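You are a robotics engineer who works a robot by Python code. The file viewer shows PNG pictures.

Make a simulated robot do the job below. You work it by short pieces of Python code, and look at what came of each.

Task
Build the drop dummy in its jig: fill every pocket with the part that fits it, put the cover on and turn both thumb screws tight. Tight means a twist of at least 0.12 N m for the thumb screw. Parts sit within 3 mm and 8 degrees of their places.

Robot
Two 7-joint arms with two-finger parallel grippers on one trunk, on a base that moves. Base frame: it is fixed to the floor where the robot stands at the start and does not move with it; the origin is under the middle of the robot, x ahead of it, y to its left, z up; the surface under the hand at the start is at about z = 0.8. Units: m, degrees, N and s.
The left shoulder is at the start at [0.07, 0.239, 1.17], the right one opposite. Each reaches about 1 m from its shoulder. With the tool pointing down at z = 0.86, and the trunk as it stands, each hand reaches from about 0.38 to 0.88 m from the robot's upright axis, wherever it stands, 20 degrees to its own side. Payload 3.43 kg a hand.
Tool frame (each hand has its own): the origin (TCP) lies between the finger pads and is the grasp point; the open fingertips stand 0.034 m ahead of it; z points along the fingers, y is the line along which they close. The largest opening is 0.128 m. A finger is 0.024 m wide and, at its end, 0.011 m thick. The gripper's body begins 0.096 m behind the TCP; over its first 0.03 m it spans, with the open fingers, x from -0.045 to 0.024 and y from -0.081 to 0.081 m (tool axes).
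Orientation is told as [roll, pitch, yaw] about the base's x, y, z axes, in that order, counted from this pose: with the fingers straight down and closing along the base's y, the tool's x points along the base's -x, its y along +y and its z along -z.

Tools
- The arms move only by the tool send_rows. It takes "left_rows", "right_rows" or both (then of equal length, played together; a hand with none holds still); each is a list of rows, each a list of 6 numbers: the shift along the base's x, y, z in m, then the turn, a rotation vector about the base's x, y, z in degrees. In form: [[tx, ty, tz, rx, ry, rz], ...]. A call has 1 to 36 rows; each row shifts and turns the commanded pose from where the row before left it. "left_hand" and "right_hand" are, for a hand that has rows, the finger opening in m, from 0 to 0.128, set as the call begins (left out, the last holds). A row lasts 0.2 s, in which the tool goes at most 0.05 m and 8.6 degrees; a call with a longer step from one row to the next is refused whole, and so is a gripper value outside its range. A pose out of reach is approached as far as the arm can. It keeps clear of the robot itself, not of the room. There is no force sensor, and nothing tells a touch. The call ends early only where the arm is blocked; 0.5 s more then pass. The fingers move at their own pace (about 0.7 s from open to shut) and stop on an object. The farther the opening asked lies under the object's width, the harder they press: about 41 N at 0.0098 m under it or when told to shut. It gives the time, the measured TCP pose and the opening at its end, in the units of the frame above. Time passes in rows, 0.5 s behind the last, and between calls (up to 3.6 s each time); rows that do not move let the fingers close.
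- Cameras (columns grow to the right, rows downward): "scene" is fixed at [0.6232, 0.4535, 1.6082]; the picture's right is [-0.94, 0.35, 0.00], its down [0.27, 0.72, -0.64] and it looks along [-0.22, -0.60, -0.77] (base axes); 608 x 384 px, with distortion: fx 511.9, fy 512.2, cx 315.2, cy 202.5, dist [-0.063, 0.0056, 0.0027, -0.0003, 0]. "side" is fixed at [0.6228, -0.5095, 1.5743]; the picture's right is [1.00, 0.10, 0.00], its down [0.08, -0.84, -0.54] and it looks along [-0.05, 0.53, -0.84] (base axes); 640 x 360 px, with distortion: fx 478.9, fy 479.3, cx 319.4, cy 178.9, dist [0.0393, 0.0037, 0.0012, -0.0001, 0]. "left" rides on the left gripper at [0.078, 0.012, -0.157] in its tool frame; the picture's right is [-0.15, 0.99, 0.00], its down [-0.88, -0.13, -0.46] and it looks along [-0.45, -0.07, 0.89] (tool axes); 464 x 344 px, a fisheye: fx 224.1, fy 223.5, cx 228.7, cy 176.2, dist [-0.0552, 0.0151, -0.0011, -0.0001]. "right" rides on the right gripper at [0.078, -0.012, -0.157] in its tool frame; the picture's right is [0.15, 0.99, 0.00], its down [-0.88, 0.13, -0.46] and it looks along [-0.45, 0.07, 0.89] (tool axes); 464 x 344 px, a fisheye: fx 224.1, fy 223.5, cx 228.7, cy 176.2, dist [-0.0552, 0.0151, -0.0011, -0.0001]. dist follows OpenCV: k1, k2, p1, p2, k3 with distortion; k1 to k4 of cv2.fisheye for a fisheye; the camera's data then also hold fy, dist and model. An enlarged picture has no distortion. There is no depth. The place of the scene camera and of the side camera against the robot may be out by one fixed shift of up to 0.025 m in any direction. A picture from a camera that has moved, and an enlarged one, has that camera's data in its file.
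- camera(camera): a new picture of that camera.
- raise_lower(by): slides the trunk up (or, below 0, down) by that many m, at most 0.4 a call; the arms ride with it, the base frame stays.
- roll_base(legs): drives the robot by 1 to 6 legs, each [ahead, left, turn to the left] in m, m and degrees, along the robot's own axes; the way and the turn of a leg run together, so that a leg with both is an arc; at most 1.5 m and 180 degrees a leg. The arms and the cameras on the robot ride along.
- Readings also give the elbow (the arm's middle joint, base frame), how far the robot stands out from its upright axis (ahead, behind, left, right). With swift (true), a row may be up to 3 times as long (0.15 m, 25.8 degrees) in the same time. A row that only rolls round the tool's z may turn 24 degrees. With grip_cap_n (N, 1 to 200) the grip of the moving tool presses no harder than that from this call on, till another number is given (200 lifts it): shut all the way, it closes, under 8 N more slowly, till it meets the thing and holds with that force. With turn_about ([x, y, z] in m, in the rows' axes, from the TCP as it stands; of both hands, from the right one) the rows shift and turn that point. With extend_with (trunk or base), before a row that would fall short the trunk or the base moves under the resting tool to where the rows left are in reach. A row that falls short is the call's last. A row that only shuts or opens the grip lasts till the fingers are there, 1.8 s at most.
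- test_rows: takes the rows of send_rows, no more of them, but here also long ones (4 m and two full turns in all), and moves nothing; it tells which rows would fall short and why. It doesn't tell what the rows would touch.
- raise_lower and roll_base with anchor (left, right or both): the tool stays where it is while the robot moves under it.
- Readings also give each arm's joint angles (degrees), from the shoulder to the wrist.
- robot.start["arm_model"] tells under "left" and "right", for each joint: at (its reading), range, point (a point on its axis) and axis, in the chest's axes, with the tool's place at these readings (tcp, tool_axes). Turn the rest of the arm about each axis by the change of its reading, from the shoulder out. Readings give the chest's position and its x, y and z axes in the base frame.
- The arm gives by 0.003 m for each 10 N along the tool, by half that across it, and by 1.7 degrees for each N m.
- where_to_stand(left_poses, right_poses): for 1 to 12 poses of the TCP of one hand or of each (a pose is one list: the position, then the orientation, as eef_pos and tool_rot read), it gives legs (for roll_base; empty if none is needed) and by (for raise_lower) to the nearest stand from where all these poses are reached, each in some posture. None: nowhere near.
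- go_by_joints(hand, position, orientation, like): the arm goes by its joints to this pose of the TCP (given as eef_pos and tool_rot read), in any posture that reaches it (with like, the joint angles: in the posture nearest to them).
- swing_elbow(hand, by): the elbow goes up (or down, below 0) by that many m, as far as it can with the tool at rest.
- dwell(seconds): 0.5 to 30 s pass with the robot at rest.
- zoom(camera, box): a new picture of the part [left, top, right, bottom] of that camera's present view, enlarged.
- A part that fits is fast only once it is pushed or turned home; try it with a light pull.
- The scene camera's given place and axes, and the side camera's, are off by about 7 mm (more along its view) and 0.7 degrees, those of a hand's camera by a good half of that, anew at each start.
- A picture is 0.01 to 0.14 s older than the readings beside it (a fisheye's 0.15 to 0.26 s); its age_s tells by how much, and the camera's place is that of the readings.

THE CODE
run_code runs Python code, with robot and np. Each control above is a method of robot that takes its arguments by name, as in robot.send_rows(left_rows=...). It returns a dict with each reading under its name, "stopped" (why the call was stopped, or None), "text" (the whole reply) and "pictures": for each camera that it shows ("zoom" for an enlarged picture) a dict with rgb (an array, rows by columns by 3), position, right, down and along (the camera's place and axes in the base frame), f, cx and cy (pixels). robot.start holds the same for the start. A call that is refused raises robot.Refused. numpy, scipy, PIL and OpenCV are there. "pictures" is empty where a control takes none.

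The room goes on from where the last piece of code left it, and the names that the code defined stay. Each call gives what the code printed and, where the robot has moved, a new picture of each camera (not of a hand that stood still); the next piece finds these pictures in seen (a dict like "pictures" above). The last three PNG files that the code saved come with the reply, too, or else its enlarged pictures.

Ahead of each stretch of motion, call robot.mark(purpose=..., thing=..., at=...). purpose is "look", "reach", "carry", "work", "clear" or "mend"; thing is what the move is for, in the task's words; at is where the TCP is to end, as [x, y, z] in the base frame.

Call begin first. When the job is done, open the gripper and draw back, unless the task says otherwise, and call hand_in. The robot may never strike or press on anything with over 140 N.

Request:
begin()

```text
The code runs in /workdir/runs/start0.
t: 0.0
left_eef_pos: [0.4977, 0.1576, 1.0768]
left_tool_rot: [0.1, 0.1, 0.0]
left_width: 0.1282
left_joint angles: [88.7, 35.0, -63.3, 118.5, -78.1, 113.2, -94.4]
left_elbow: [0.437, 0.4601, 1.1753]
right_eef_pos: [0.473, -0.2226, 1.1393]
right_tool_rot: [0.0, 0.1, 0.0]
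right_width: 0.1281
right_joint angles: [96.5, 43.7, -62.0, 119.6, -68.4, 115.1, -98.0]
right_elbow: [0.3971, -0.5133, 1.2251]
trunk travel left (down, up): [-0.65, 0.29]
robot x, y, heading: [0.0039, 0.0005, 0.1]
stands out: [0.547, 0.299, 0.542, 0.596]
chest position: [0.0045, -0.0012, 1.1695]
chest axes: [[1.0, 0.0, -0.0041], [0.0, 1.0, 0.0003], [0.0041, -0.0003, 1.0]]
at 0 s; pictures: scene, right, left, side
```

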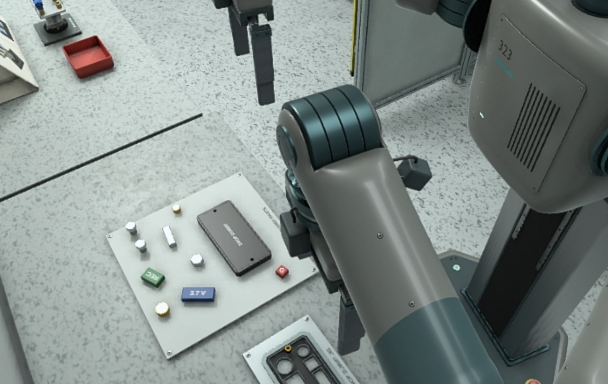

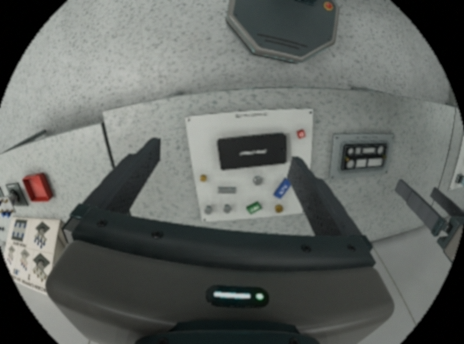

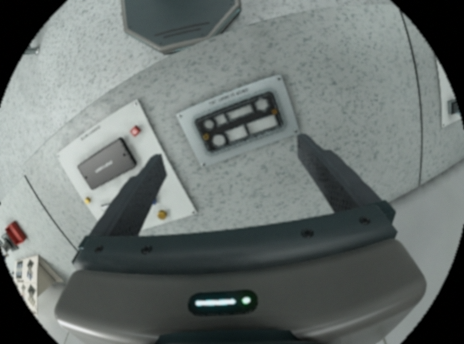

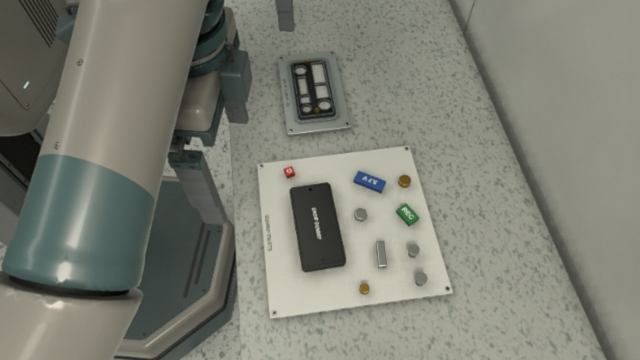

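```python
import cv2, json
from PIL import Image
print(robot.start.keys())
for k,v in robot.start['pictures'].items():
    print(k,{a:(b if a!='rgb' else b.shape) for a,b in v.items()})
def save(p,name,scale=1):
    im=Image.fromarray(np.asarray(p['rgb']).astype(np.uint8))
    if scale!=1: im=im.resize((int(im.width*scale),int(im.height*scale)),Image.LANCZOS)
    im.save(name)
z1=robot.zoom(camera='side',box=[260,40,370,150])
z2=robot.zoom(camera='side',box=[250,135,465,325])
print(z1['text']); print({a:(b if a!='rgb' else b.shape) for a,b in z1['pictures']['zoom'].items()})
save(z1['pictures']['zoom'],'a.png');save(z2['pictures']['zoom'],'b.png')
```

```text
dict_keys(['stopped', 'text', 't', 'left_eef_pos', 'left_tool_rot', 'left_width', 'left_joint angles', 'left_elbow', 'right_eef_pos', 'right_tool_rot', 'right_width', 'right_joint angles', 'right_elbow', 'trunk travel left (down, up)', 'robot x, y, heading', 'stands out', 'chest position', 'chest axes', 'pictures', 'arm_model'])
scene {'position': array([0.6232, 0.4535, 1.6082]), 'right': array([-0.9372,  0.3488,  0.    ]), 'down': array([ 0.2692,  0.7233, -0.6359]), 'along': array([-0.2218, -0.596 , -0.7718]), 'f': 511.9, 'cx': 315.2, 'cy': 202.5, 'fy': 512.2, 'dist': array([-0.063 ,  0.0056,  0.0027, -0.0003,  0.    ]), 'model': 'radial', 'age_s': 0.073, 'rgb': (384, 608, 3)}
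right {'position': array([ 0.3972, -0.2343,  1.2927]), 'right': array([-1.458e-01,  9.893e-01, -3.000e-04]), 'down': array([0.8816, 0.1301, 0.4536]), 'along': array([ 0.4488,  0.0658, -0.8912]), 'f': 224.1, 'cx': 228.7, 'cy': 176.2, 'fy': 223.5, 'dist': array([-0.0552,  0.0151, -0.0011, -0.0001]), 'model': 'fisheye', 'age_s': 0.182, 'rgb': (344, 464, 3)}
left {'position': array([0.4192, 0.169 , 1.2344]), 'right': array([ 1.475e-01,  9.890e-01, -6.000e-04]), 'down': array([ 0.8806, -0.1311,  0.4554]), 'along': array([ 0.4503, -0.0677, -0.8903]), 'f': 224.1, 'cx': 228.7, 'cy': 176.2, 'fy': 223.5, 'dist': array([-0.0552,  0.0151, -0.0011, -0.0001]), 'model': 'fisheye', 'age_s': 0.176, 'rgb': (344, 464, 3)}
side {'position': array([ 0.6228, -0.5095,  1.5743]), 'right': array([0.9951, 0.0993, 0.    ]), 'down': array([ 0.0839, -0.8401, -0.5359]), 'along': array([-0.0532,  0.5332, -0.8443]), 'f': 478.9, 'cx': 319.4, 'cy': 178.9, 'fy': 479.3, 'dist': array([ 0.0393,  0.0037,  0.0012, -0.0001,  0.    ]), 'model': 'radial', 'age_s': 0.091, 'rgb': (360, 640, 3)}
3.27 times; it has an f, cx and cy of its own
{'position': array([ 0.6228, -0.5095,  1.5743]), 'right': array([0.9951, 0.0993, 0.    ]), 'down': array([ 0.0839, -0.8401, -0.5359]), 'along': array([-0.0532,  0.5332, -0.8443]), 'f': 1566.4, 'cx': 334.3, 'cy': 452.8, 'age_s': 0.091, 'rgb': (358, 640, 3)}
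at 0 s; pictures: a.png, b.png
```

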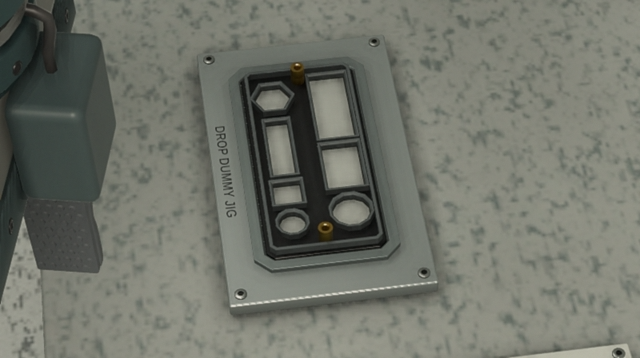

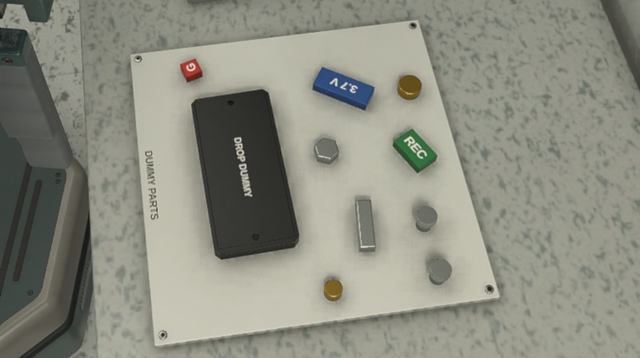

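```python
Z={}
def zoom(cam,box,name=None,scale=1):
    z=robot.zoom(camera=cam,box=box)['pictures']['zoom']
    if name: Z[name]=z; save(z,name+'.png',scale)
    return z
zoom('side',[265,55,365,115],'s_jig',1.5)
zoom('side',[335,160,435,230],'s_p1',1.5)
zoom('side',[340,232,440,302],'s_p2',1.5)
```

```text
at 0 s; pictures: s_jig.png, s_p1.png, s_p2.png
```

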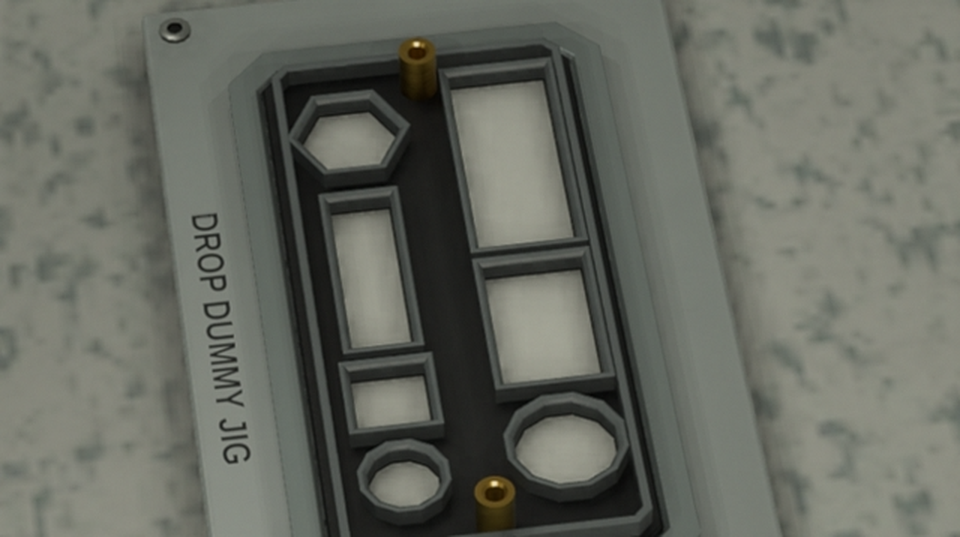

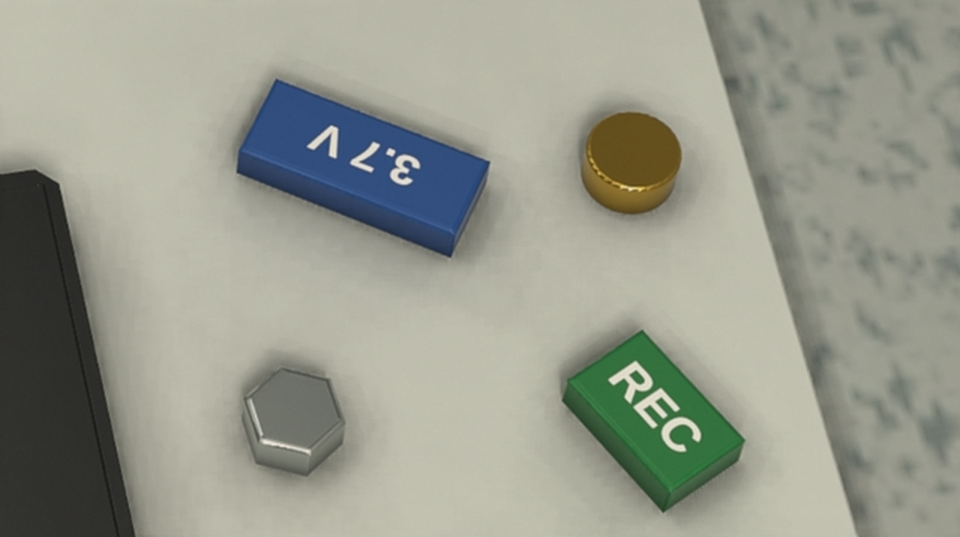

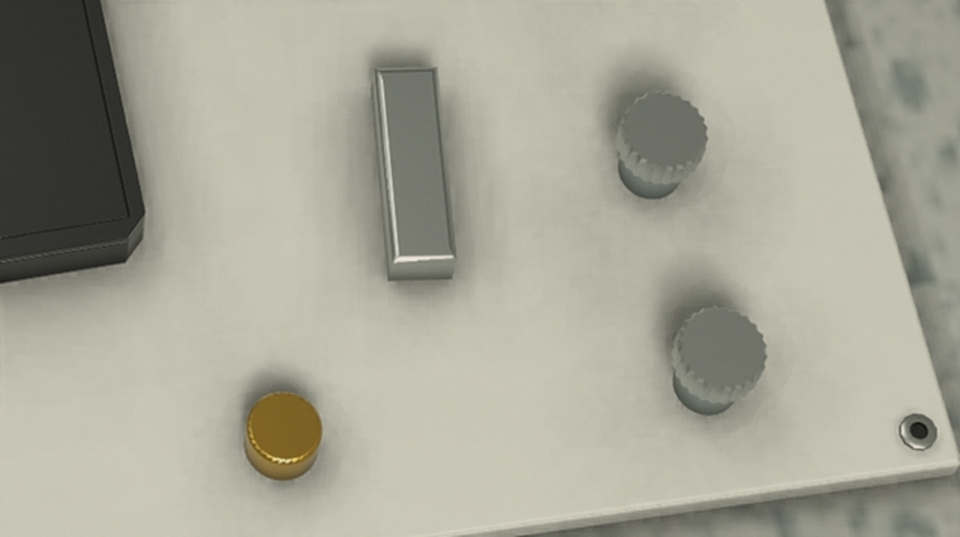

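```python
zoom('scene',[115,195,225,265],'c_p2',1.5)
zoom('scene',[125,255,235,325],'c_p1',1.5)
zoom('scene',[240,310,360,384],'c_jig',1.5)
```

```text
at 0 s; pictures: c_p2.png, c_p1.png, c_jig.png
```

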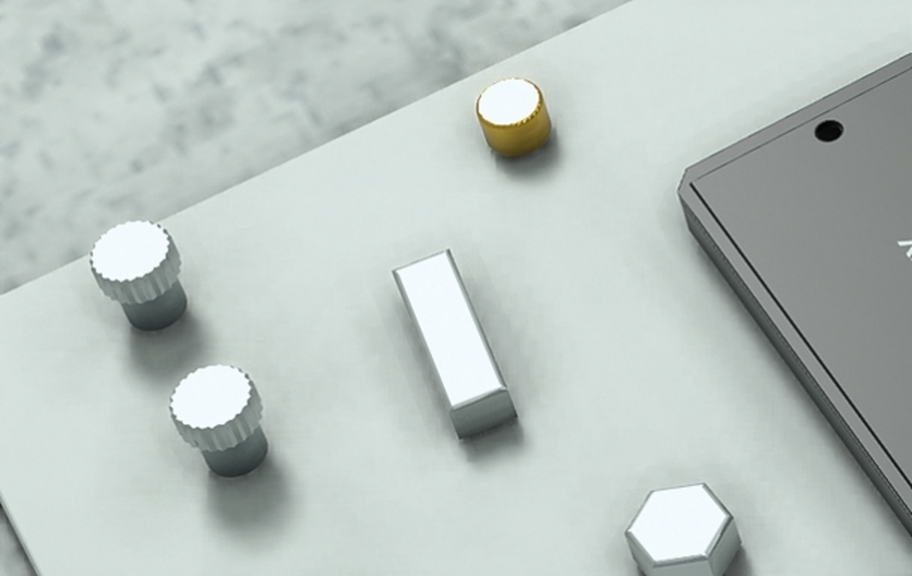

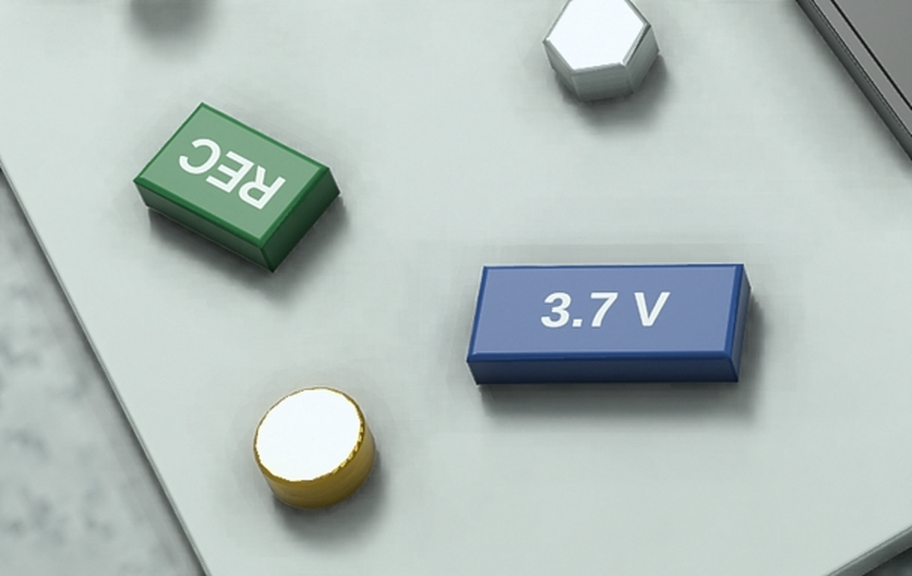

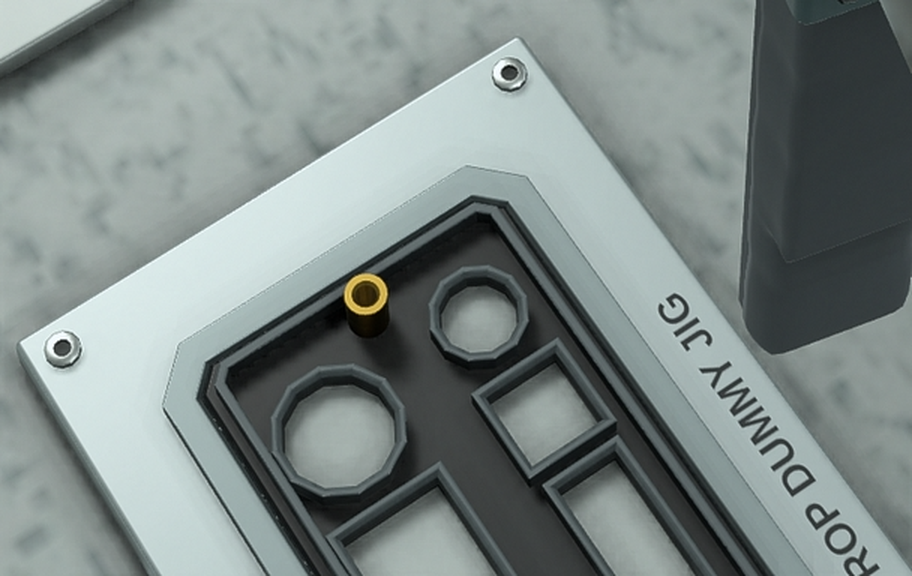

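```python
zoom('side',[255,155,365,225],'s_cov1',1.5)
zoom('side',[260,215,370,285],'s_cov2',1.5)
zoom('scene',[190,190,320,290],'c_cov',1.5)
```

```text
at 0 s; pictures: s_cov1.png, s_cov2.png, c_cov.png
```

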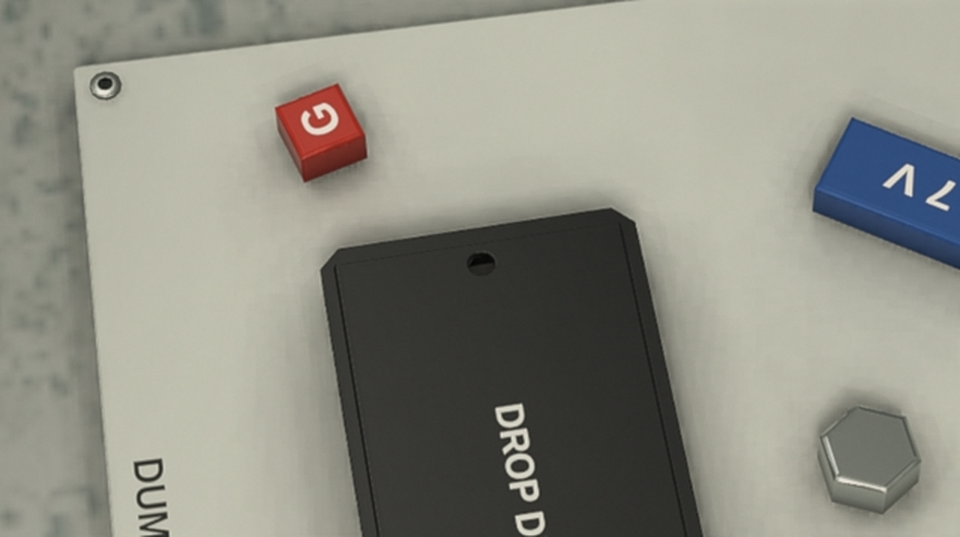

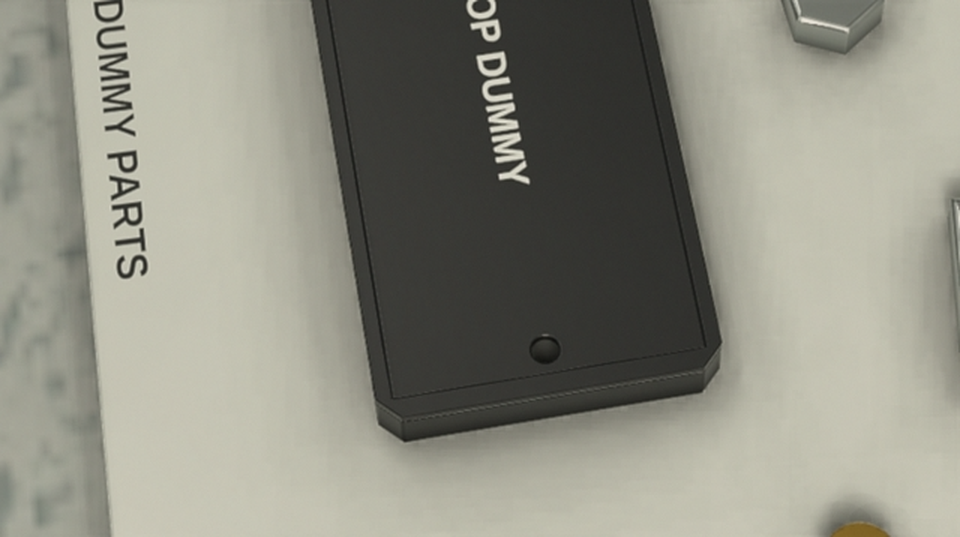

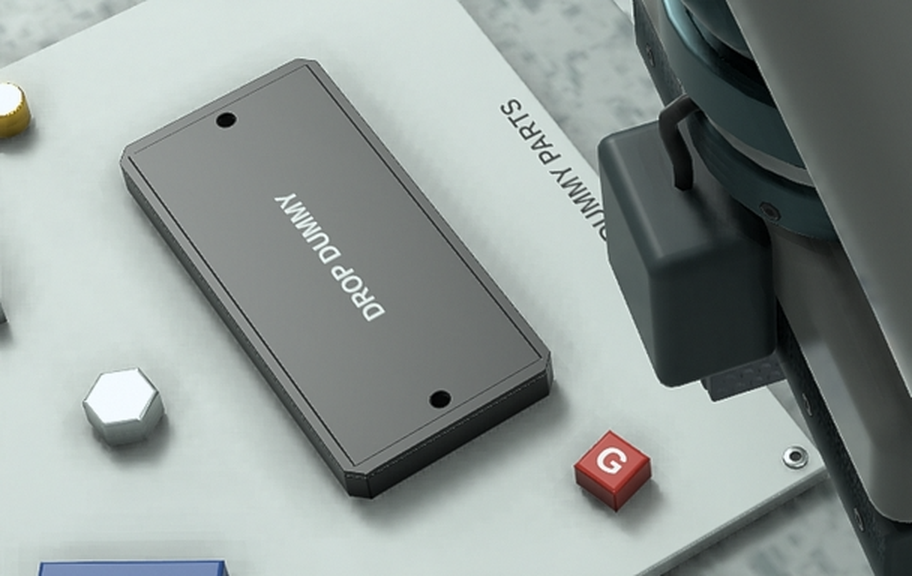

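```python
zoom('left',[170,60,310,175],'l_jig',2)
zoom('right',[180,100,325,230],'r_tray',2)
zoom('right',[320,120,405,185],'r_jig',2)
for k in ['l_jig','r_tray']: print({a:(b if a!='rgb' else b.shape) for a,b in Z[k].items()})
```

```text
{'position': array([0.4192, 0.169 , 1.2344]), 'right': array([ 1.475e-01,  9.890e-01, -6.000e-04]), 'down': array([ 0.8806, -0.1311,  0.4554]), 'along': array([ 0.4503, -0.0677, -0.8903]), 'f': 631.0, 'cx': 190.9, 'cy': 429.0, 'age_s': 0.176, 'rgb': (464, 464, 3)}
{'position': array([ 0.3972, -0.2343,  1.2927]), 'right': array([-1.458e-01,  9.893e-01, -3.000e-04]), 'down': array([0.8816, 0.1301, 0.4536]), 'along': array([ 0.4488,  0.0658, -0.8912]), 'f': 644.3, 'cx': 149.4, 'cy': 270.9, 'age_s': 0.182, 'rgb': (464, 464, 3)}
at 0 s; pictures: l_jig.png, r_tray.png, r_jig.png
```

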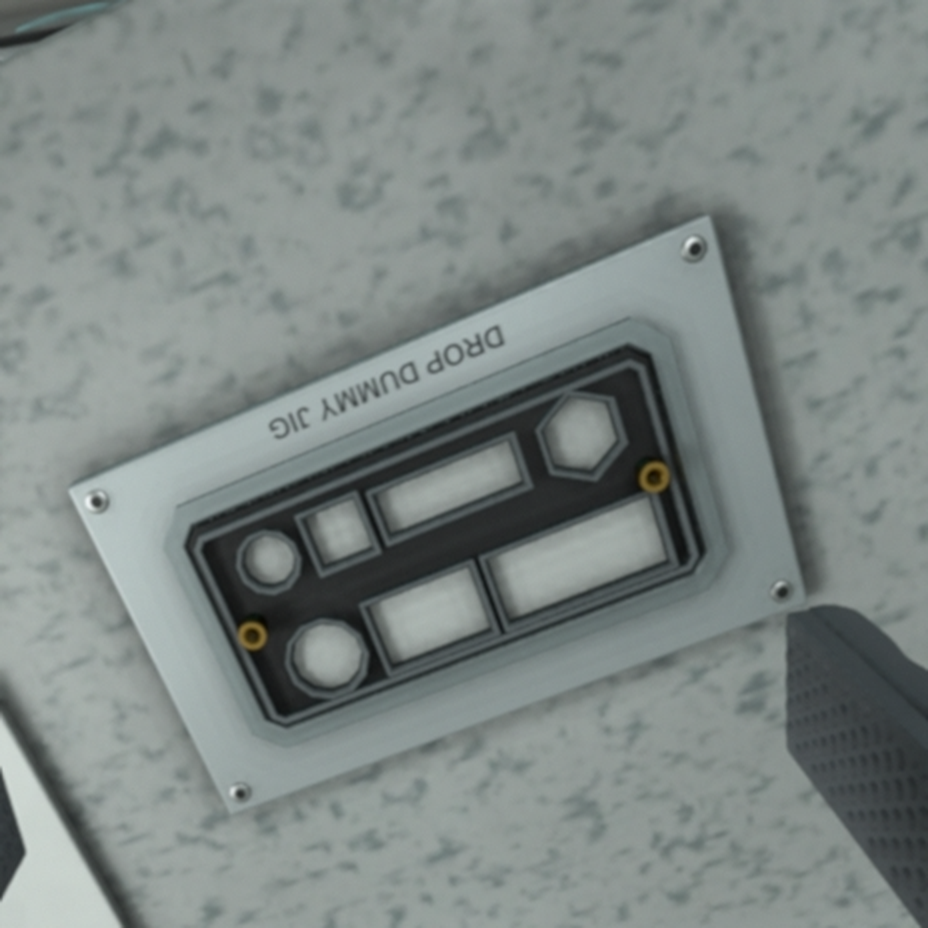

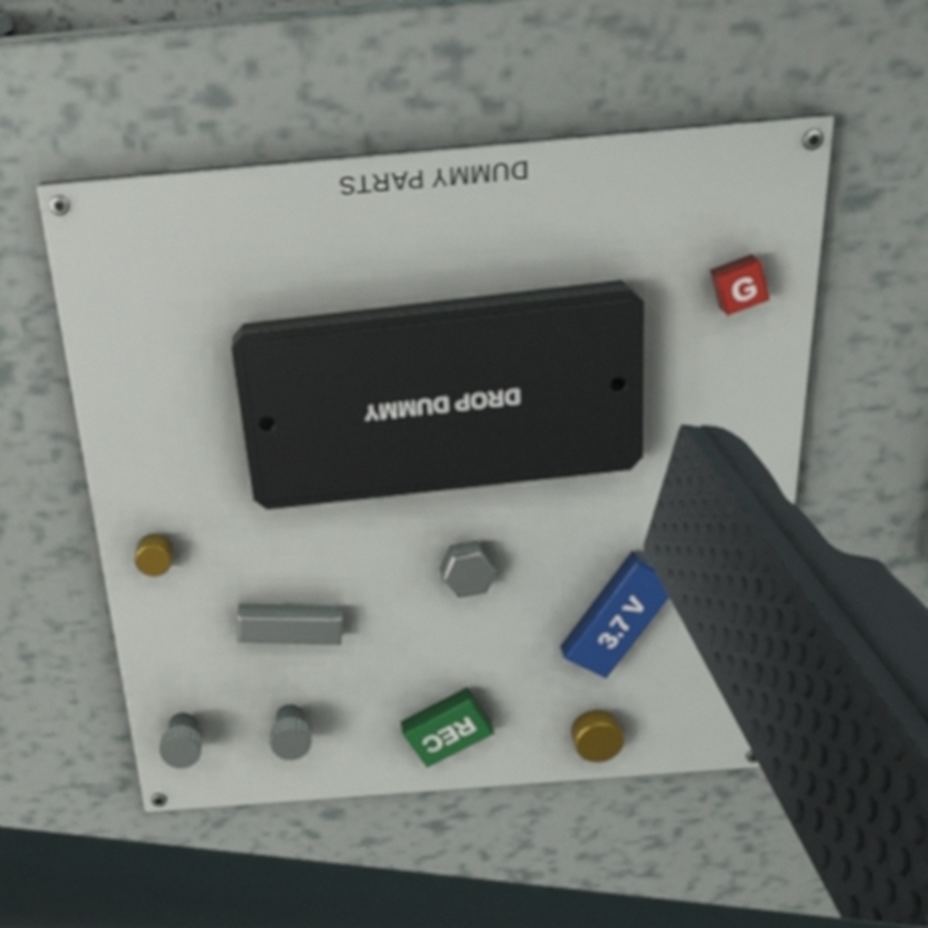

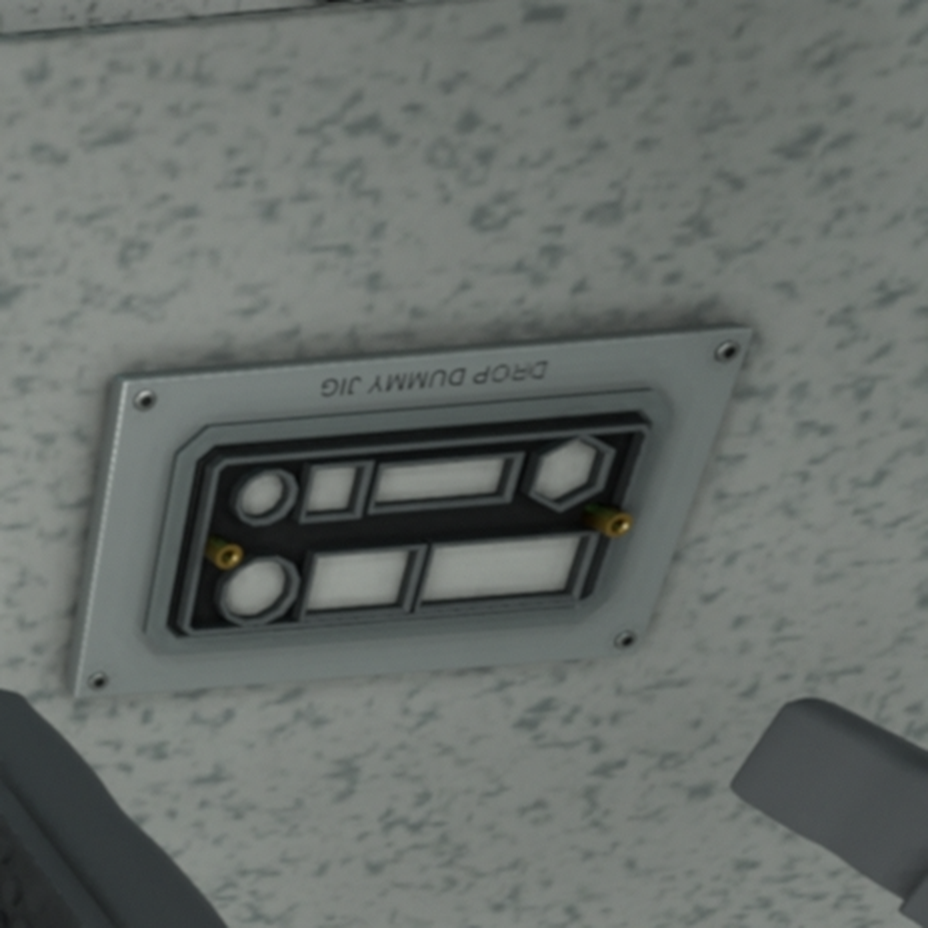

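```python
from scipy.spatial.transform import Rotation as Rot
from scipy.optimize import least_squares
Z['s_a']=z1['pictures']['zoom']; Z['s_b']=z2['pictures']['zoom']
def Rcam(p):
    R=np.array([p['right'],p['down'],p['along']]).T
    U,S,Vt=np.linalg.svd(R); return U@Vt
def ray(p,u,v):
    d=Rcam(p)@np.array([(u-p['cx'])/p['f'],(v-p['cy'])/p.get('fy',p['f']),1]); return np.array(p['position']),d/np.linalg.norm(d)
def tri(rays):
    A=np.zeros((3,3));b=np.zeros(3)
    for o,d in rays:
        M=np.eye(3)-np.outer(d,d);A+=M;b+=M@o
    X=np.linalg.solve(A,b)
    return X,[np.linalg.norm(np.cross(X-o,d)) for o,d in rays]
def us(U,V,s): return ((U+.5)/s-.5,(V+.5)/s-.5)
man={'l_jig':(2,dict(J1=(97,501),J2=(694,248),J3=(782,592),J4=(240,793),P1=(252,635),P2=(654,476))),
'r_jig':(2,dict(J1=(146,400),J2=(728,351),J3=(626,640),J4=(99,681),P1=(229,555),P2=(620,523))),
'r_tray':(2,dict(T1=(59,205),T2=(813,139),T4=(159,800),H1=(266,423),H2=(618,383))),
's_a':(1,dict(J1=(240,294),J2=(208,60),J3=(373,42),J4=(424,272),P1=(326,228),P2=(298,66))),
's_b':(1,dict(T1=(163,334),T2=(137,58),T3=(412,25),T4=(489,289),H1=(255,237),H2=(231,102))),
'c_jig':(1.5,dict(J1=(509,73),J4=(62,348),P1=(366,292))),
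'c_cov':(1.5,dict(H1=(226,120),H2=(441,399),T2=(795,457)))}
names=sorted({n for s,d in man.values() for n in d})
for n in names:
    rs=[(k,ray(Z[k],*us(*d[n],s))) for k,(s,d) in man.items() if n in d]
    if len(rs)>1:
        X,e=tri([r for k,r in rs]); print(n,X.round(4),[(k,round(x*1e3,1)) for (k,r),x in zip(rs,e)])
print(robot.start['arm_model'])
print([m for m in dir(robot) if not m.startswith('_')])
```

```text
H1 [ 0.5909 -0.207   0.8214] [('r_tray', np.float64(14.3)), ('s_b', np.float64(13.4)), ('c_cov', np.float64(3.1))]
H2 [ 0.5546 -0.072   0.8197] [('r_tray', np.float64(15.2)), ('s_b', np.float64(15.1)), ('c_cov', np.float64(3.6))]
J1 [0.4973 0.0667 0.8063] [('l_jig', np.float64(8.9)), ('r_jig', np.float64(13.6)), ('s_a', np.float64(17.5)), ('c_jig', np.float64(4.2))]
J2 [0.4508 0.2633 0.8064] [('l_jig', np.float64(8.3)), ('r_jig', np.float64(14.4)), ('s_a', np.float64(17.7))]
J3 [0.5624 0.2913 0.8041] [('l_jig', np.float64(7.5)), ('r_jig', np.float64(14.5)), ('s_a', np.float64(19.1))]
J4 [0.6091 0.0933 0.8049] [('l_jig', np.float64(9.1)), ('r_jig', np.float64(13.8)), ('s_a', np.float64(19.2)), ('c_jig', np.float64(4.1))]
P1 [0.5458 0.1112 0.8198] [('l_jig', np.float64(8.8)), ('r_jig', np.float64(13.6)), ('s_a', np.float64(18.6)), ('c_jig', np.float64(3.9))]
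P2 [0.5139 0.2462 0.8211] [('l_jig', np.float64(8.5)), ('r_jig', np.float64(14.5)), ('s_a', np.float64(19.4))]
T1 [ 0.5204 -0.2974  0.8249] [('r_tray', np.float64(12.2)), ('s_b', np.float64(12.2))]
T2 [ 0.454  -0.0206  0.8055] [('r_tray', np.float64(14.9)), ('s_b', np.float64(14.2)), ('c_cov', np.float64(4.3))]
T4 [ 0.7944 -0.2326  0.8131] [('r_tray', np.float64(15.3)), ('s_b', np.float64(15.3))]
{'left': {'at': [88.73, 35.04, -63.31, 118.48, -78.09, 113.16, -94.38], 'range': [[-66.0, 170.0], [-23.0, 147.0], [-147.0, 147.0], [2.0, 144.0], [-164.0, 164.0], [-115.0, 115.0], [-172.0, 172.0]], 'point': [[0.0652, 0.1636, 0.0006], [0.0652, 0.2398, 0.0006], [0.1705, 0.3135, -0.0014], [0.433, 0.4618, 0.0085], [0.4718, 0.3682, 0.0573], [0.4873, 0.1584, 0.1475], [0.4877, 0.1584, 0.0925]], 'axis': [[0.0, -1.0, 0.0003], [0.0182, 0.0003, 0.9998], [-0.8186, -0.5741, 0.015], [0.2416, -0.3681, -0.8979], [-0.0675, 0.9167, -0.3939], [0.997, 0.0765, 0.0071], [-0.0071, 0.0002, 1.0]], 'slides': [False, False, False, False, False, False, False], 'tcp': [0.489, 0.1583, -0.0885], 'tool_axes': [[-1.0, -0.0001, -0.0071], [-0.0001, 1.0, -0.0002], [0.0071, -0.0002, -1.0]]}, 'right': {'at': [96.54, 43.68, -62.04, 119.61, -68.39, 115.11, -98.05], 'range': [[-66.0, 170.0], [-23.0, 147.0], [-147.0, 147.0], [2.0, 144.0], [-164.0, 164.0], [-115.0, 115.0], [-172.0, 172.0]], 'point': [[0.0652, -0.163, 0.0007], [0.0652, -0.2391, 0.0007], [0.1575, -0.3279, 0.0117], [0.3909, -0.5141, 0.0549], [0.4335, -0.4268, 0.1117], [0.4618, -0.2216, 0.209], [0.4622, -0.2216, 0.154]], 'axis': [[0.0, -1.0, 0.0003], [0.118, -0.0003, -0.993], [0.7181, -0.6906, 0.0855], [-0.4258, -0.3388, 0.839], [0.1238, 0.8967, 0.4249], [-0.9901, 0.14, -0.007], [0.0071, -0.0003, -1.0]], 'slides': [False, False, False, False, False, False, False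], 'tcp': [0.4634, -0.2217, -0.027], 'tool_axes': [[-1.0, 0.0, -0.0071], [0.0, 1.0, -0.0003], [0.0071, -0.0003, -1.0]]}}
['Refused', 'start']
at 0 s; pictures: none, as the robot has not moved
```

```python
def proj_full(p,X):
    x=Rcam(p).T@(np.asarray(X)-p['position'])
    if 'dist' not in p: return np.array([p['cx']+p['f']*x[0]/x[2],p['cy']+p.get('fy',p['f'])*x[1]/x[2]])
    d=p['dist']
    if p['model']=='fisheye':
        r=np.hypot(x[0],x[1]);th=np.arctan2(r,x[2]);td=th*(1+d[0]*th**2+d[1]*th**4+d[2]*th**6+d[3]*th**8)
        a,b=x[0]/r*td,x[1]/r*td
    else:
        a,b=x[0]/x[2],x[1]/x[2];r2=a*a+b*b;k=1+d[0]*r2+d[1]*r2**2+d[4]*r2**3
        a,b=a*k+2*d[2]*a*b+d[3]*(r2+2*a*a),b*k+d[2]*(r2+2*b*b)+2*d[3]*a*b
    return np.array([p['cx']+p['f']*a,p['cy']+p['fy']*b])
S0=robot.start['pictures']
camof={'l':'left','r':'right','s':'side','c':'scene'}
LM={}
tiles=[]
for k,(s,d) in man.items():
    cam=camof[k[0]]
    for n,(U,V) in d.items():
        o,dr=ray(Z[k],*us(U,V,s)); uv=proj_full(S0[cam],o+dr)
        h=S0[cam]['rgb'].shape[0]; w=S0[cam]['rgb'].shape[1]
        bw,bh=w/12,h/12
        z=robot.zoom(camera=cam,box=[max(0,uv[0]-bw),max(0,uv[1]-bh),min(w,uv[0]+bw),min(h,uv[1]+bh)])['pictures']['zoom']
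        LM[(cam,n)]=(z,proj_full(z,o+dr))
# more for scene
for n,uv in dict(T1=(238.5,175),T3=(169.5,353),T4=(109,236)).items():
    w,h=608,384;bw,bh=w/12,h/12
    z=robot.zoom(camera='scene',box=[max(0,uv[0]-bw),max(0,uv[1]-bh),min(w,uv[0]+bw),min(h,uv[1]+bh)])['pictures']['zoom']
    p=S0['scene']; q=cv2.undistortPoints(np.array([[uv]],float),np.array([[p['f'],0,p['cx']],[0,p['fy'],p['cy']],[0,0,1]]),p['dist'])[0,0]
    LM[('scene',n)]=(z,np.array([z['cx']+z['f']*q[0],z['cy']+z['f']*q[1]]))
def montage(items,name,half=24,sc=4,cols=7):
    T=[]
    for lab,z,uv in items:
        M=np.array([[sc,0,(half-uv[0])*sc],[0,sc,(half-uv[1])*sc]],float)
        t=cv2.warpAffine(np.ascontiguousarray(z['rgb']).astype(np.uint8),M,(2*half*sc,2*half*sc),flags=cv2.INTER_CUBIC)
        c=half*sc
        cv2.drawMarker(t,(c,c),(255,0,0),cv2.MARKER_CROSS,14,1)
        cv2.putText(t,lab,(3,14),cv2.FONT_HERSHEY_SIMPLEX,.5,(255,255,0),1);T.append(t)
    while len(T)%cols: T.append(np.zeros_like(T[0]))
    Image.fromarray(np.vstack([np.hstack(T[i:i+cols]) for i in range(0,len(T),cols)])).save(name)
montage([(c+' '+n,z,uv) for (c,n),(z,uv) in LM.items()],'m.png')
print([(k,round(v[0]['f'])) for k,v in LM.items()])
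```

```text
[(('left', 'J1'), 1161), (('left', 'J2'), 1062), (('left', 'J3'), 1115), (('left', 'J4'), 1293), (('left', 'P1'), 1265), (('left', 'P2'), 1163), (('right', 'J1'), 914), (('right', 'J2'), 565), (('right', 'J3'), 662), (('right', 'J4'), 997), (('right', 'P1'), 892), (('right', 'P2'), 649), (('right', 'T1'), 1199), (('right', 'T2'), 1002), (('right', 'T4'), 1257), (('right', 'H1'), 1302), (('right', 'H2'), 1201), (('side', 'J1'), 2866), (('side', 'J2'), 2874), (('side', 'J3'), 2878), (('side', 'J4'), 2866), (('side', 'P1'), 2866), (('side', 'P2'), 2874), (('side', 'T1'), 2886), (('side', 'T2'), 2866), (('side', 'T3'), 2866), (('side', 'T4'), 2870), (('side', 'H1'), 2874), (('side', 'H2'), 2862), (('scene', 'J1'), 3047), (('scene', 'J4'), 3042), (('scene', 'P1'), 3030), (('scene', 'H1'), 3047), (('scene', 'H2'), 3058), (('scene', 'T2'), 3066), (('scene', 'T1'), 3050), (('scene', 'T3'), 2993), (('scene', 'T4'), 2975)]
at 0 s; pictures: m.png
```

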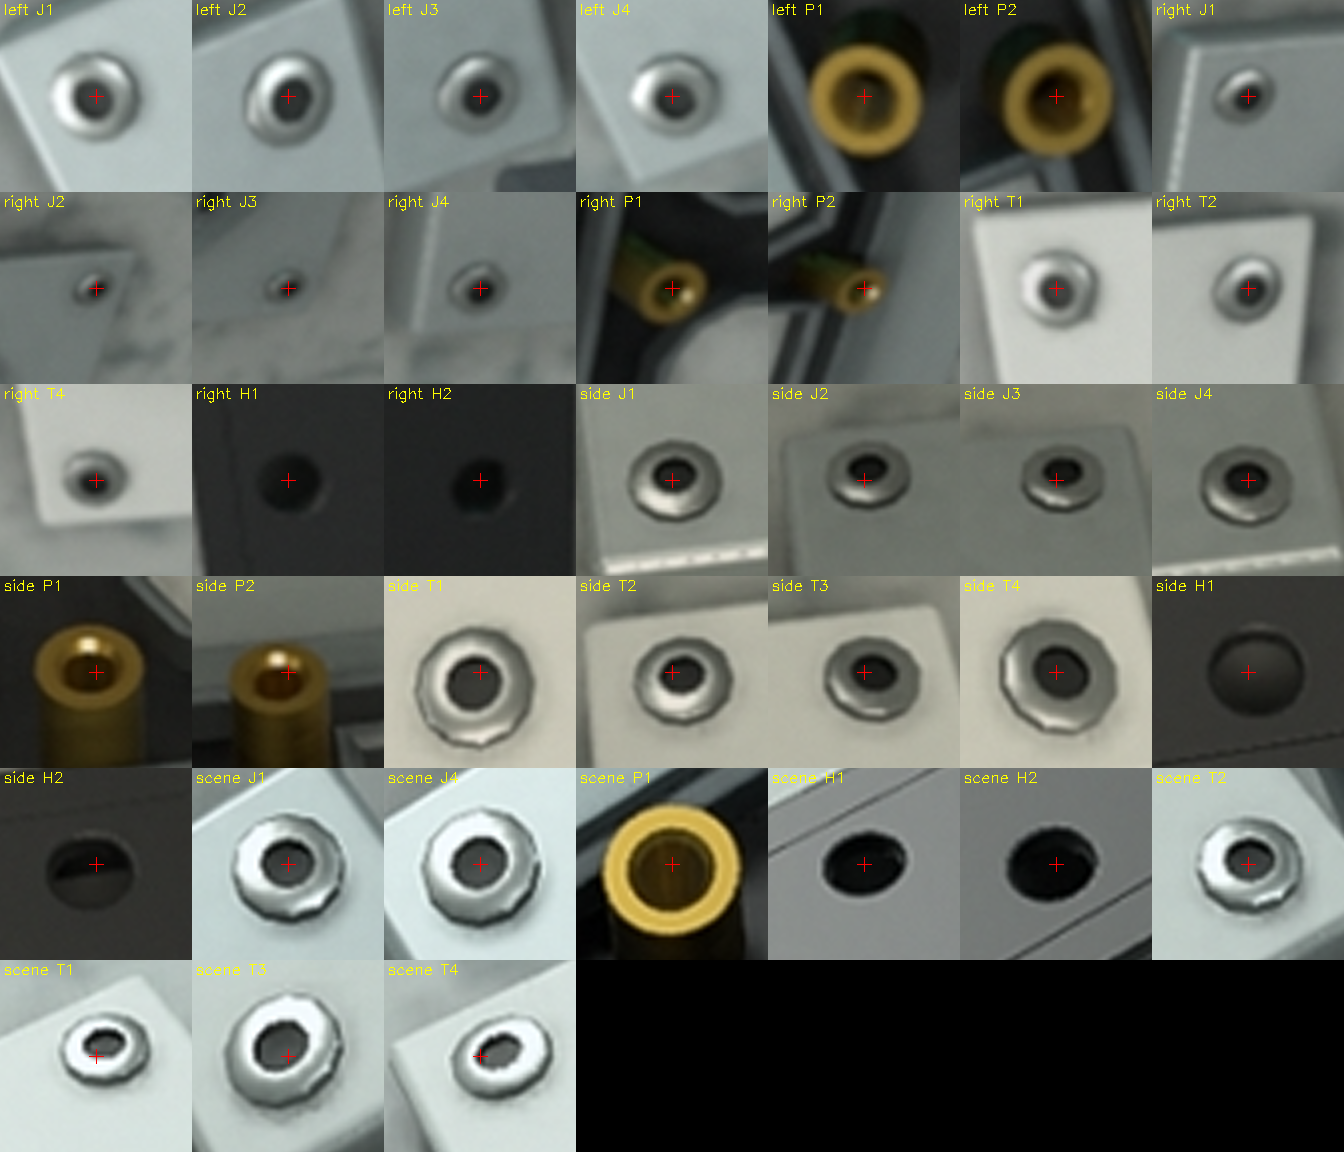

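```python
cs=[(93,99),(293,99),(481,98),(675,101),(865,100),(1058,99),(1247,97),
(95,289),(287,288),(481,290),(674,292),(862,291),(1056,290),(1250,290),
(94,482),(291,483),(483,486),(674,475),(867,468),(1062,471),(1246,479),
(90,668),(279,678),(474,683),(682,674),(873,672),(1060,672),(1256,671),
(90,872),(288,863),(480,862),(672,870),(865,864),(1052,864),(1249,860),
(104,1044),(281,1045),(498,1052)]
def meta(z): return {a:b for a,b in z.items() if a!='rgb'}
OBS=[]  # cam, view id, meta, name, uv, sigma px
for i,((c,n),(z,uv)) in enumerate(LM.items()):
    cx,cy=96+192*(i%7),96+192*(i//7)
    OBS.append((c,c+'0',meta(z),n,uv+(np.array(cs[i])-[cx,cy])/4,0.6))
CAMS=['scene','side','left','right']
def corr(p,e):
    # e: 6-vector in camera axes (shift m, rotvec rad)
    R=Rcam(p); q=dict(p); R2=R@Rot.from_rotvec(e[3:]).as_matrix()
    q['position']=np.array(p['position'])+R@e[:3]; q['right'],q['down'],q['along']=R2.T; return q
X0={}
for n in sorted({o[3] for o in OBS}):
    X0[n]=tri([ray(o[2],*o[4]) for o in OBS if o[3]==n])[0]
def bundle(OBS,X0,extra=None,verbose=True):
    names=sorted({o[3] for o in OBS})
    def unpack(x):
        return {c:x[6*i:6*i+6] for i,c in enumerate(CAMS)},{n:x[24+3*i:27+3*i] for i,n in enumerate(names)}
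    def res(x):
        E,X=unpack(x);r=[]
        for c,v,m,n,uv,s in OBS: r+=list((proj_full(corr(m,E[c]),X[n])-uv)/s)
        for c in CAMS:
            sp,sr=(0.015,np.radians(.6)) if c in('scene','side') else (0.003,np.radians(.35))
            r+=list(E[c][:3]/sp)+list(E[c][3:]/sr)
        for grp in (['J1','J2','J3','J4'],['T1','T2','T3','T4'],['P1','P2'],['H1','H2']):
            zz=np.array([X[g][2] for g in grp]); r+=list((zz-zz.mean())/0.0001)
        return np.array(r)
    x0=np.concatenate([np.zeros(24)]+[X0[n] for n in names])
    s=least_squares(res,x0,x_scale=1e-3)
    E,X=unpack(s.x); cov=np.linalg.inv(s.jac.T@s.jac); sd=np.sqrt(np.diag(cov))
    if verbose:
        print('rms',np.sqrt(np.mean(s.fun[:2*len(OBS)]**2)), 'max',np.abs(s.fun[:2*len(OBS)]).max())
        for i,c in enumerate(CAMS): print(c,(E[c][:3]*1e3).round(1),np.degrees(E[c][3:]).round(2),'sd',(sd[6*i:6*i+3]*1e3).round(1),np.degrees(sd[6*i+3:6*i+6]).round(2))
        for i,n in enumerate(names): print(n,X[n].round(4),(sd[24+3*i:27+3*i]*1e3).round(1))
    return E,X,s
E,X,s=bundle(OBS,X0)
for a,b in [('J1','J2'),('J4','J3'),('J1','J4'),('J2','J3'),('P1','P2'),('H1','H2'),('T1','T2'),('T4','T3'),('T1','T4'),('T2','T3')]:
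    d=X[b]-X[a];print(a,b,round(np.linalg.norm(d)*1e3,2),round(np.degrees(np.arctan2(d[1],d[0])),2))
```

```text
rms 0.3198867349847368 max 0.9333547406280711
scene [ 2.5  2.6 16.1] [ 0.31 -0.21  0.36] sd [3.3 3.5 6.2] [0.1  0.15 0.17]
side [-6.7 12.1  1. ] [-0.36 -0.4   0.48] sd [3.5 3.6 5.4] [0.11 0.15 0.18]
left [0.7 1.4 5. ] [-0.21  0.2  -0.12] sd [2.8 2.4 2.2] [0.24 0.25 0.21]
right [ 1.  -0.5 -5.5] [-0.21  0.73  0.07] sd [2.7 2.4 2.2] [0.13 0.13 0.18]
H1 [ 0.5863 -0.212   0.8169] [2.9 2.8 5. ]
H2 [ 0.5496 -0.0768  0.8169] [2.7 2.4 5. ]
J1 [0.495  0.0637 0.8052] [2.5 2.6 5.1]
J2 [0.4476 0.2622 0.8052] [2.6 3.9 5.1]
J3 [0.5585 0.2885 0.8052] [3.  4.2 5.1]
J4 [0.606  0.0903 0.8052] [3.  2.8 5.1]
P1 [0.543  0.1082 0.8199] [2.7 2.9 4.9]
P2 [0.5105 0.2443 0.8199] [2.7 3.8 4.9]
T1 [ 0.5154 -0.3017  0.8034] [2.7 3.3 5.1]
T2 [ 0.4494 -0.0254  0.8034] [2.3 2.4 5.1]
T3 [0.7258 0.0407 0.8034] [3.8 2.7 5.1]
T4 [ 0.7918 -0.2358  0.8033] [4.4 3.2 5.1]
J1 J2 204.1 103.42
J4 J3 203.8 103.46
J1 J4 114.11 13.46
J2 J3 113.96 13.31
P1 P2 139.92 103.47
H1 H2 140.04 105.2
T1 T2 284.13 103.43
T4 T3 284.23 103.43
T1 T4 284.2 13.42
T2 T3 284.2 13.44
at 0 s; pictures: none, as the robot has not moved
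```

```python
def C(k): return corr(Z[k],E[camof[k[0]]])
SC={'s_jig':1.5,'s_p1':1.5,'s_p2':1.5,'c_p1':1.5,'c_p2':1.5,'c_jig':1.5,'s_cov1':1.5,'s_cov2':1.5,'c_cov':1.5,'l_jig':2,'r_tray':2,'r_jig':2}
def T(lab,**kw):
    Xx,e=tri([ray(C(k),*us(*uv,SC[k])) for k,uv in kw.items()]); print(lab,(Xx*1e3).round(1),np.round(np.array(e)*1e3,2)); return Xx
def onz(k,uv,z):
    o,d=ray(C(k),*us(*uv,SC[k])); return o+d*(z-o[2])/d[2]
T('sq rim',s_jig=(349,433),c_jig=(556,340));T('sq rim',s_jig=(443,423),c_jig=(472,397));T('sq rim',s_jig=(432,352),c_jig=(530,478));T('sq rim',s_jig=(339,362),c_jig=(614,421))
T('blue top',s_p1=(277,80),c_p1=(731,359));T('blue top',s_p1=(490,161),c_p1=(467,360));T('blue top',s_p1=(455,236),c_p1=(483,266));T('blue top',s_p1=(238,152),c_p1=(744,264))
T('green top',s_p1=(642,331),c_p1=(264,246));T('green top',s_p1=(745,440),c_p1=(134,180));T('green top',s_p1=(668,491),c_p1=(202,103));T('green top',s_p1=(567,380),c_p1=(330,168))
T('big disc',s_p1=(633,150),c_p1=(310,434));T('small disc',s_p2=(284,427),c_p2=(510,102))
T('hex',s_p1=(293,408),c_cov=(120,395))
T('bar',s_p2=(374,68),c_p2=(508,391));T('bar',s_p2=(437,67),c_p2=(451,410));T('bar',s_p2=(454,258),c_p2=(392,270));T('bar',s_p2=(391,261),c_p2=(450,249))
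T('scrA',s_p2=(664,131),c_p2=(211,396));T('scrB',s_p2=(720,348),c_p2=(131,251))
T('red',s_cov1=(276,107),c_cov=(650,458));T('red',s_cov1=(338,84),c_cov=(614,488));T('red',s_cov1=(365,135),c_cov=(574,464));T('red',s_cov1=(302,158),c_cov=(610,431))
def ortho(p,center,z,ang,size=(0.1,0.18),res=0.0002):
    a=np.array([np.cos(np.radians(ang)),np.sin(np.radians(ang)),0]);b=np.array([-a[1],a[0],0])
    H,W=int(size[0]/res),int(size[1]/res)
    # picture: up=+a, left=+b
    jj,ii=np.meshgrid(np.arange(W),np.arange(H))
    P=np.array([center[0],center[1],z])+(H/2-ii)[...,None]*res*a+(W/2-jj)[...,None]*res*b
    x=(P-p['position'])@Rcam(p)
    u=p['cx']+p['f']*x[...,0]/x[...,2];v=p['cy']+p['f']*x[...,1]/x[...,2]
    return cv2.remap(np.ascontiguousarray(p['rgb']).astype(np.uint8),u.astype(np.float32),v.astype(np.float32),cv2.INTER_CUBIC)
```

```text
sq rim [507.6 128.8 812.4] [0.3 0.3]
sq rim [528.6 134.1 811.9] [0.1 0.1]
sq rim [523.5 154.9 812.5] [0.18 0.18]
sq rim [502.7 149.7 812.7] [0.14 0.14]
blue top [635.1 -25.1 812.4] [0.23 0.23]
blue top [687.4 -44.3 813.2] [0.09 0.09]
blue top [679.7 -65.9 813. ] [0.01 0.01]
blue top [627.  -46.7 812.4] [0.07 0.07]
green top [723.4 -87.7 812.9] [0.36 0.36]
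green top [ 747.1 -114.4  813.1] [0.14 0.14]
green top [ 729.8 -129.1  813.1] [0.14 0.14]
green top [ 706.4 -102.3  812.9] [0.12 0.12]
big disc [721.4 -38.4 813.6] [0.09 0.09]
small disc [ 656.6 -251.1  813.5] [0.19 0.19]
hex [ 643.8 -116.2  814.3] [0.12 0.12]
bar [ 672.9 -166.4  812.9] [0. 0.]
bar [ 686.4 -165.2  813.6] [0.38 0.38]
bar [ 691.7 -210.   813.7] [0.14 0.14]
bar [ 678.1 -211.8  813.2] [0.02 0.02]
scrA [ 735.3 -180.6  823.6] [0.01 0.01]
scrB [ 746.7 -229.   823.5] [0.07 0.07]
red [494.3 -34.9 813.2] [0.23 0.23]
red [508.6 -27.7 814.5] [0.41 0.41]
red [517.1 -41.2 813.3] [0.17 0.17]
red [502.7 -48.9 813. ] [0.1 0.1]
at 0 s; pictures: none, as the robot has not moved
```

```python
zoom('side',[255,56,370,124],'s_jig2'); zoom('left',[190,84,288,156],'l_jig2')
JC=(X['P1']+X['P2'])/2; JA=13.44
print(JC,(X['J1']+X['J2']+X['J3']+X['J4'])/4)
def grid(im,res,step=0.01):
    im=im.copy();H,W=im.shape[:2]
    for k in range(-20,21):
        u=int(round(W/2-k*step/res));v=int(round(H/2-k*step/res))
        if 0<=u<W: cv2.line(im,(u,0),(u,8),(255,255,0),1);cv2.putText(im,str(int(k*step*1e3)),(u-10,22),0,.4,(255,255,0),1)
        if 0<=v<H: cv2.line(im,(0,v),(8,v),(255,255,0),1);cv2.putText(im,str(int(k*step*1e3)),(10,v+4),0,.4,(255,255,0),1)
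    return im
def gam(im,g=.6): return (255*(im/255.)**g).astype(np.uint8)
for k in ['s_jig2','l_jig2','c_jig']:
    Image.fromarray(grid(gam(ortho(C(k),JC,0.8124,JA,(0.09,0.17),0.000125)),0.000125)).save('o_'+k+'.png')
```

```text
[0.52675108 0.17622979 0.81992519] [0.52676512 0.17615145 0.8052188 ]
at 0 s; pictures: o_s_jig2.png, o_l_jig2.png, o_c_jig.png
```

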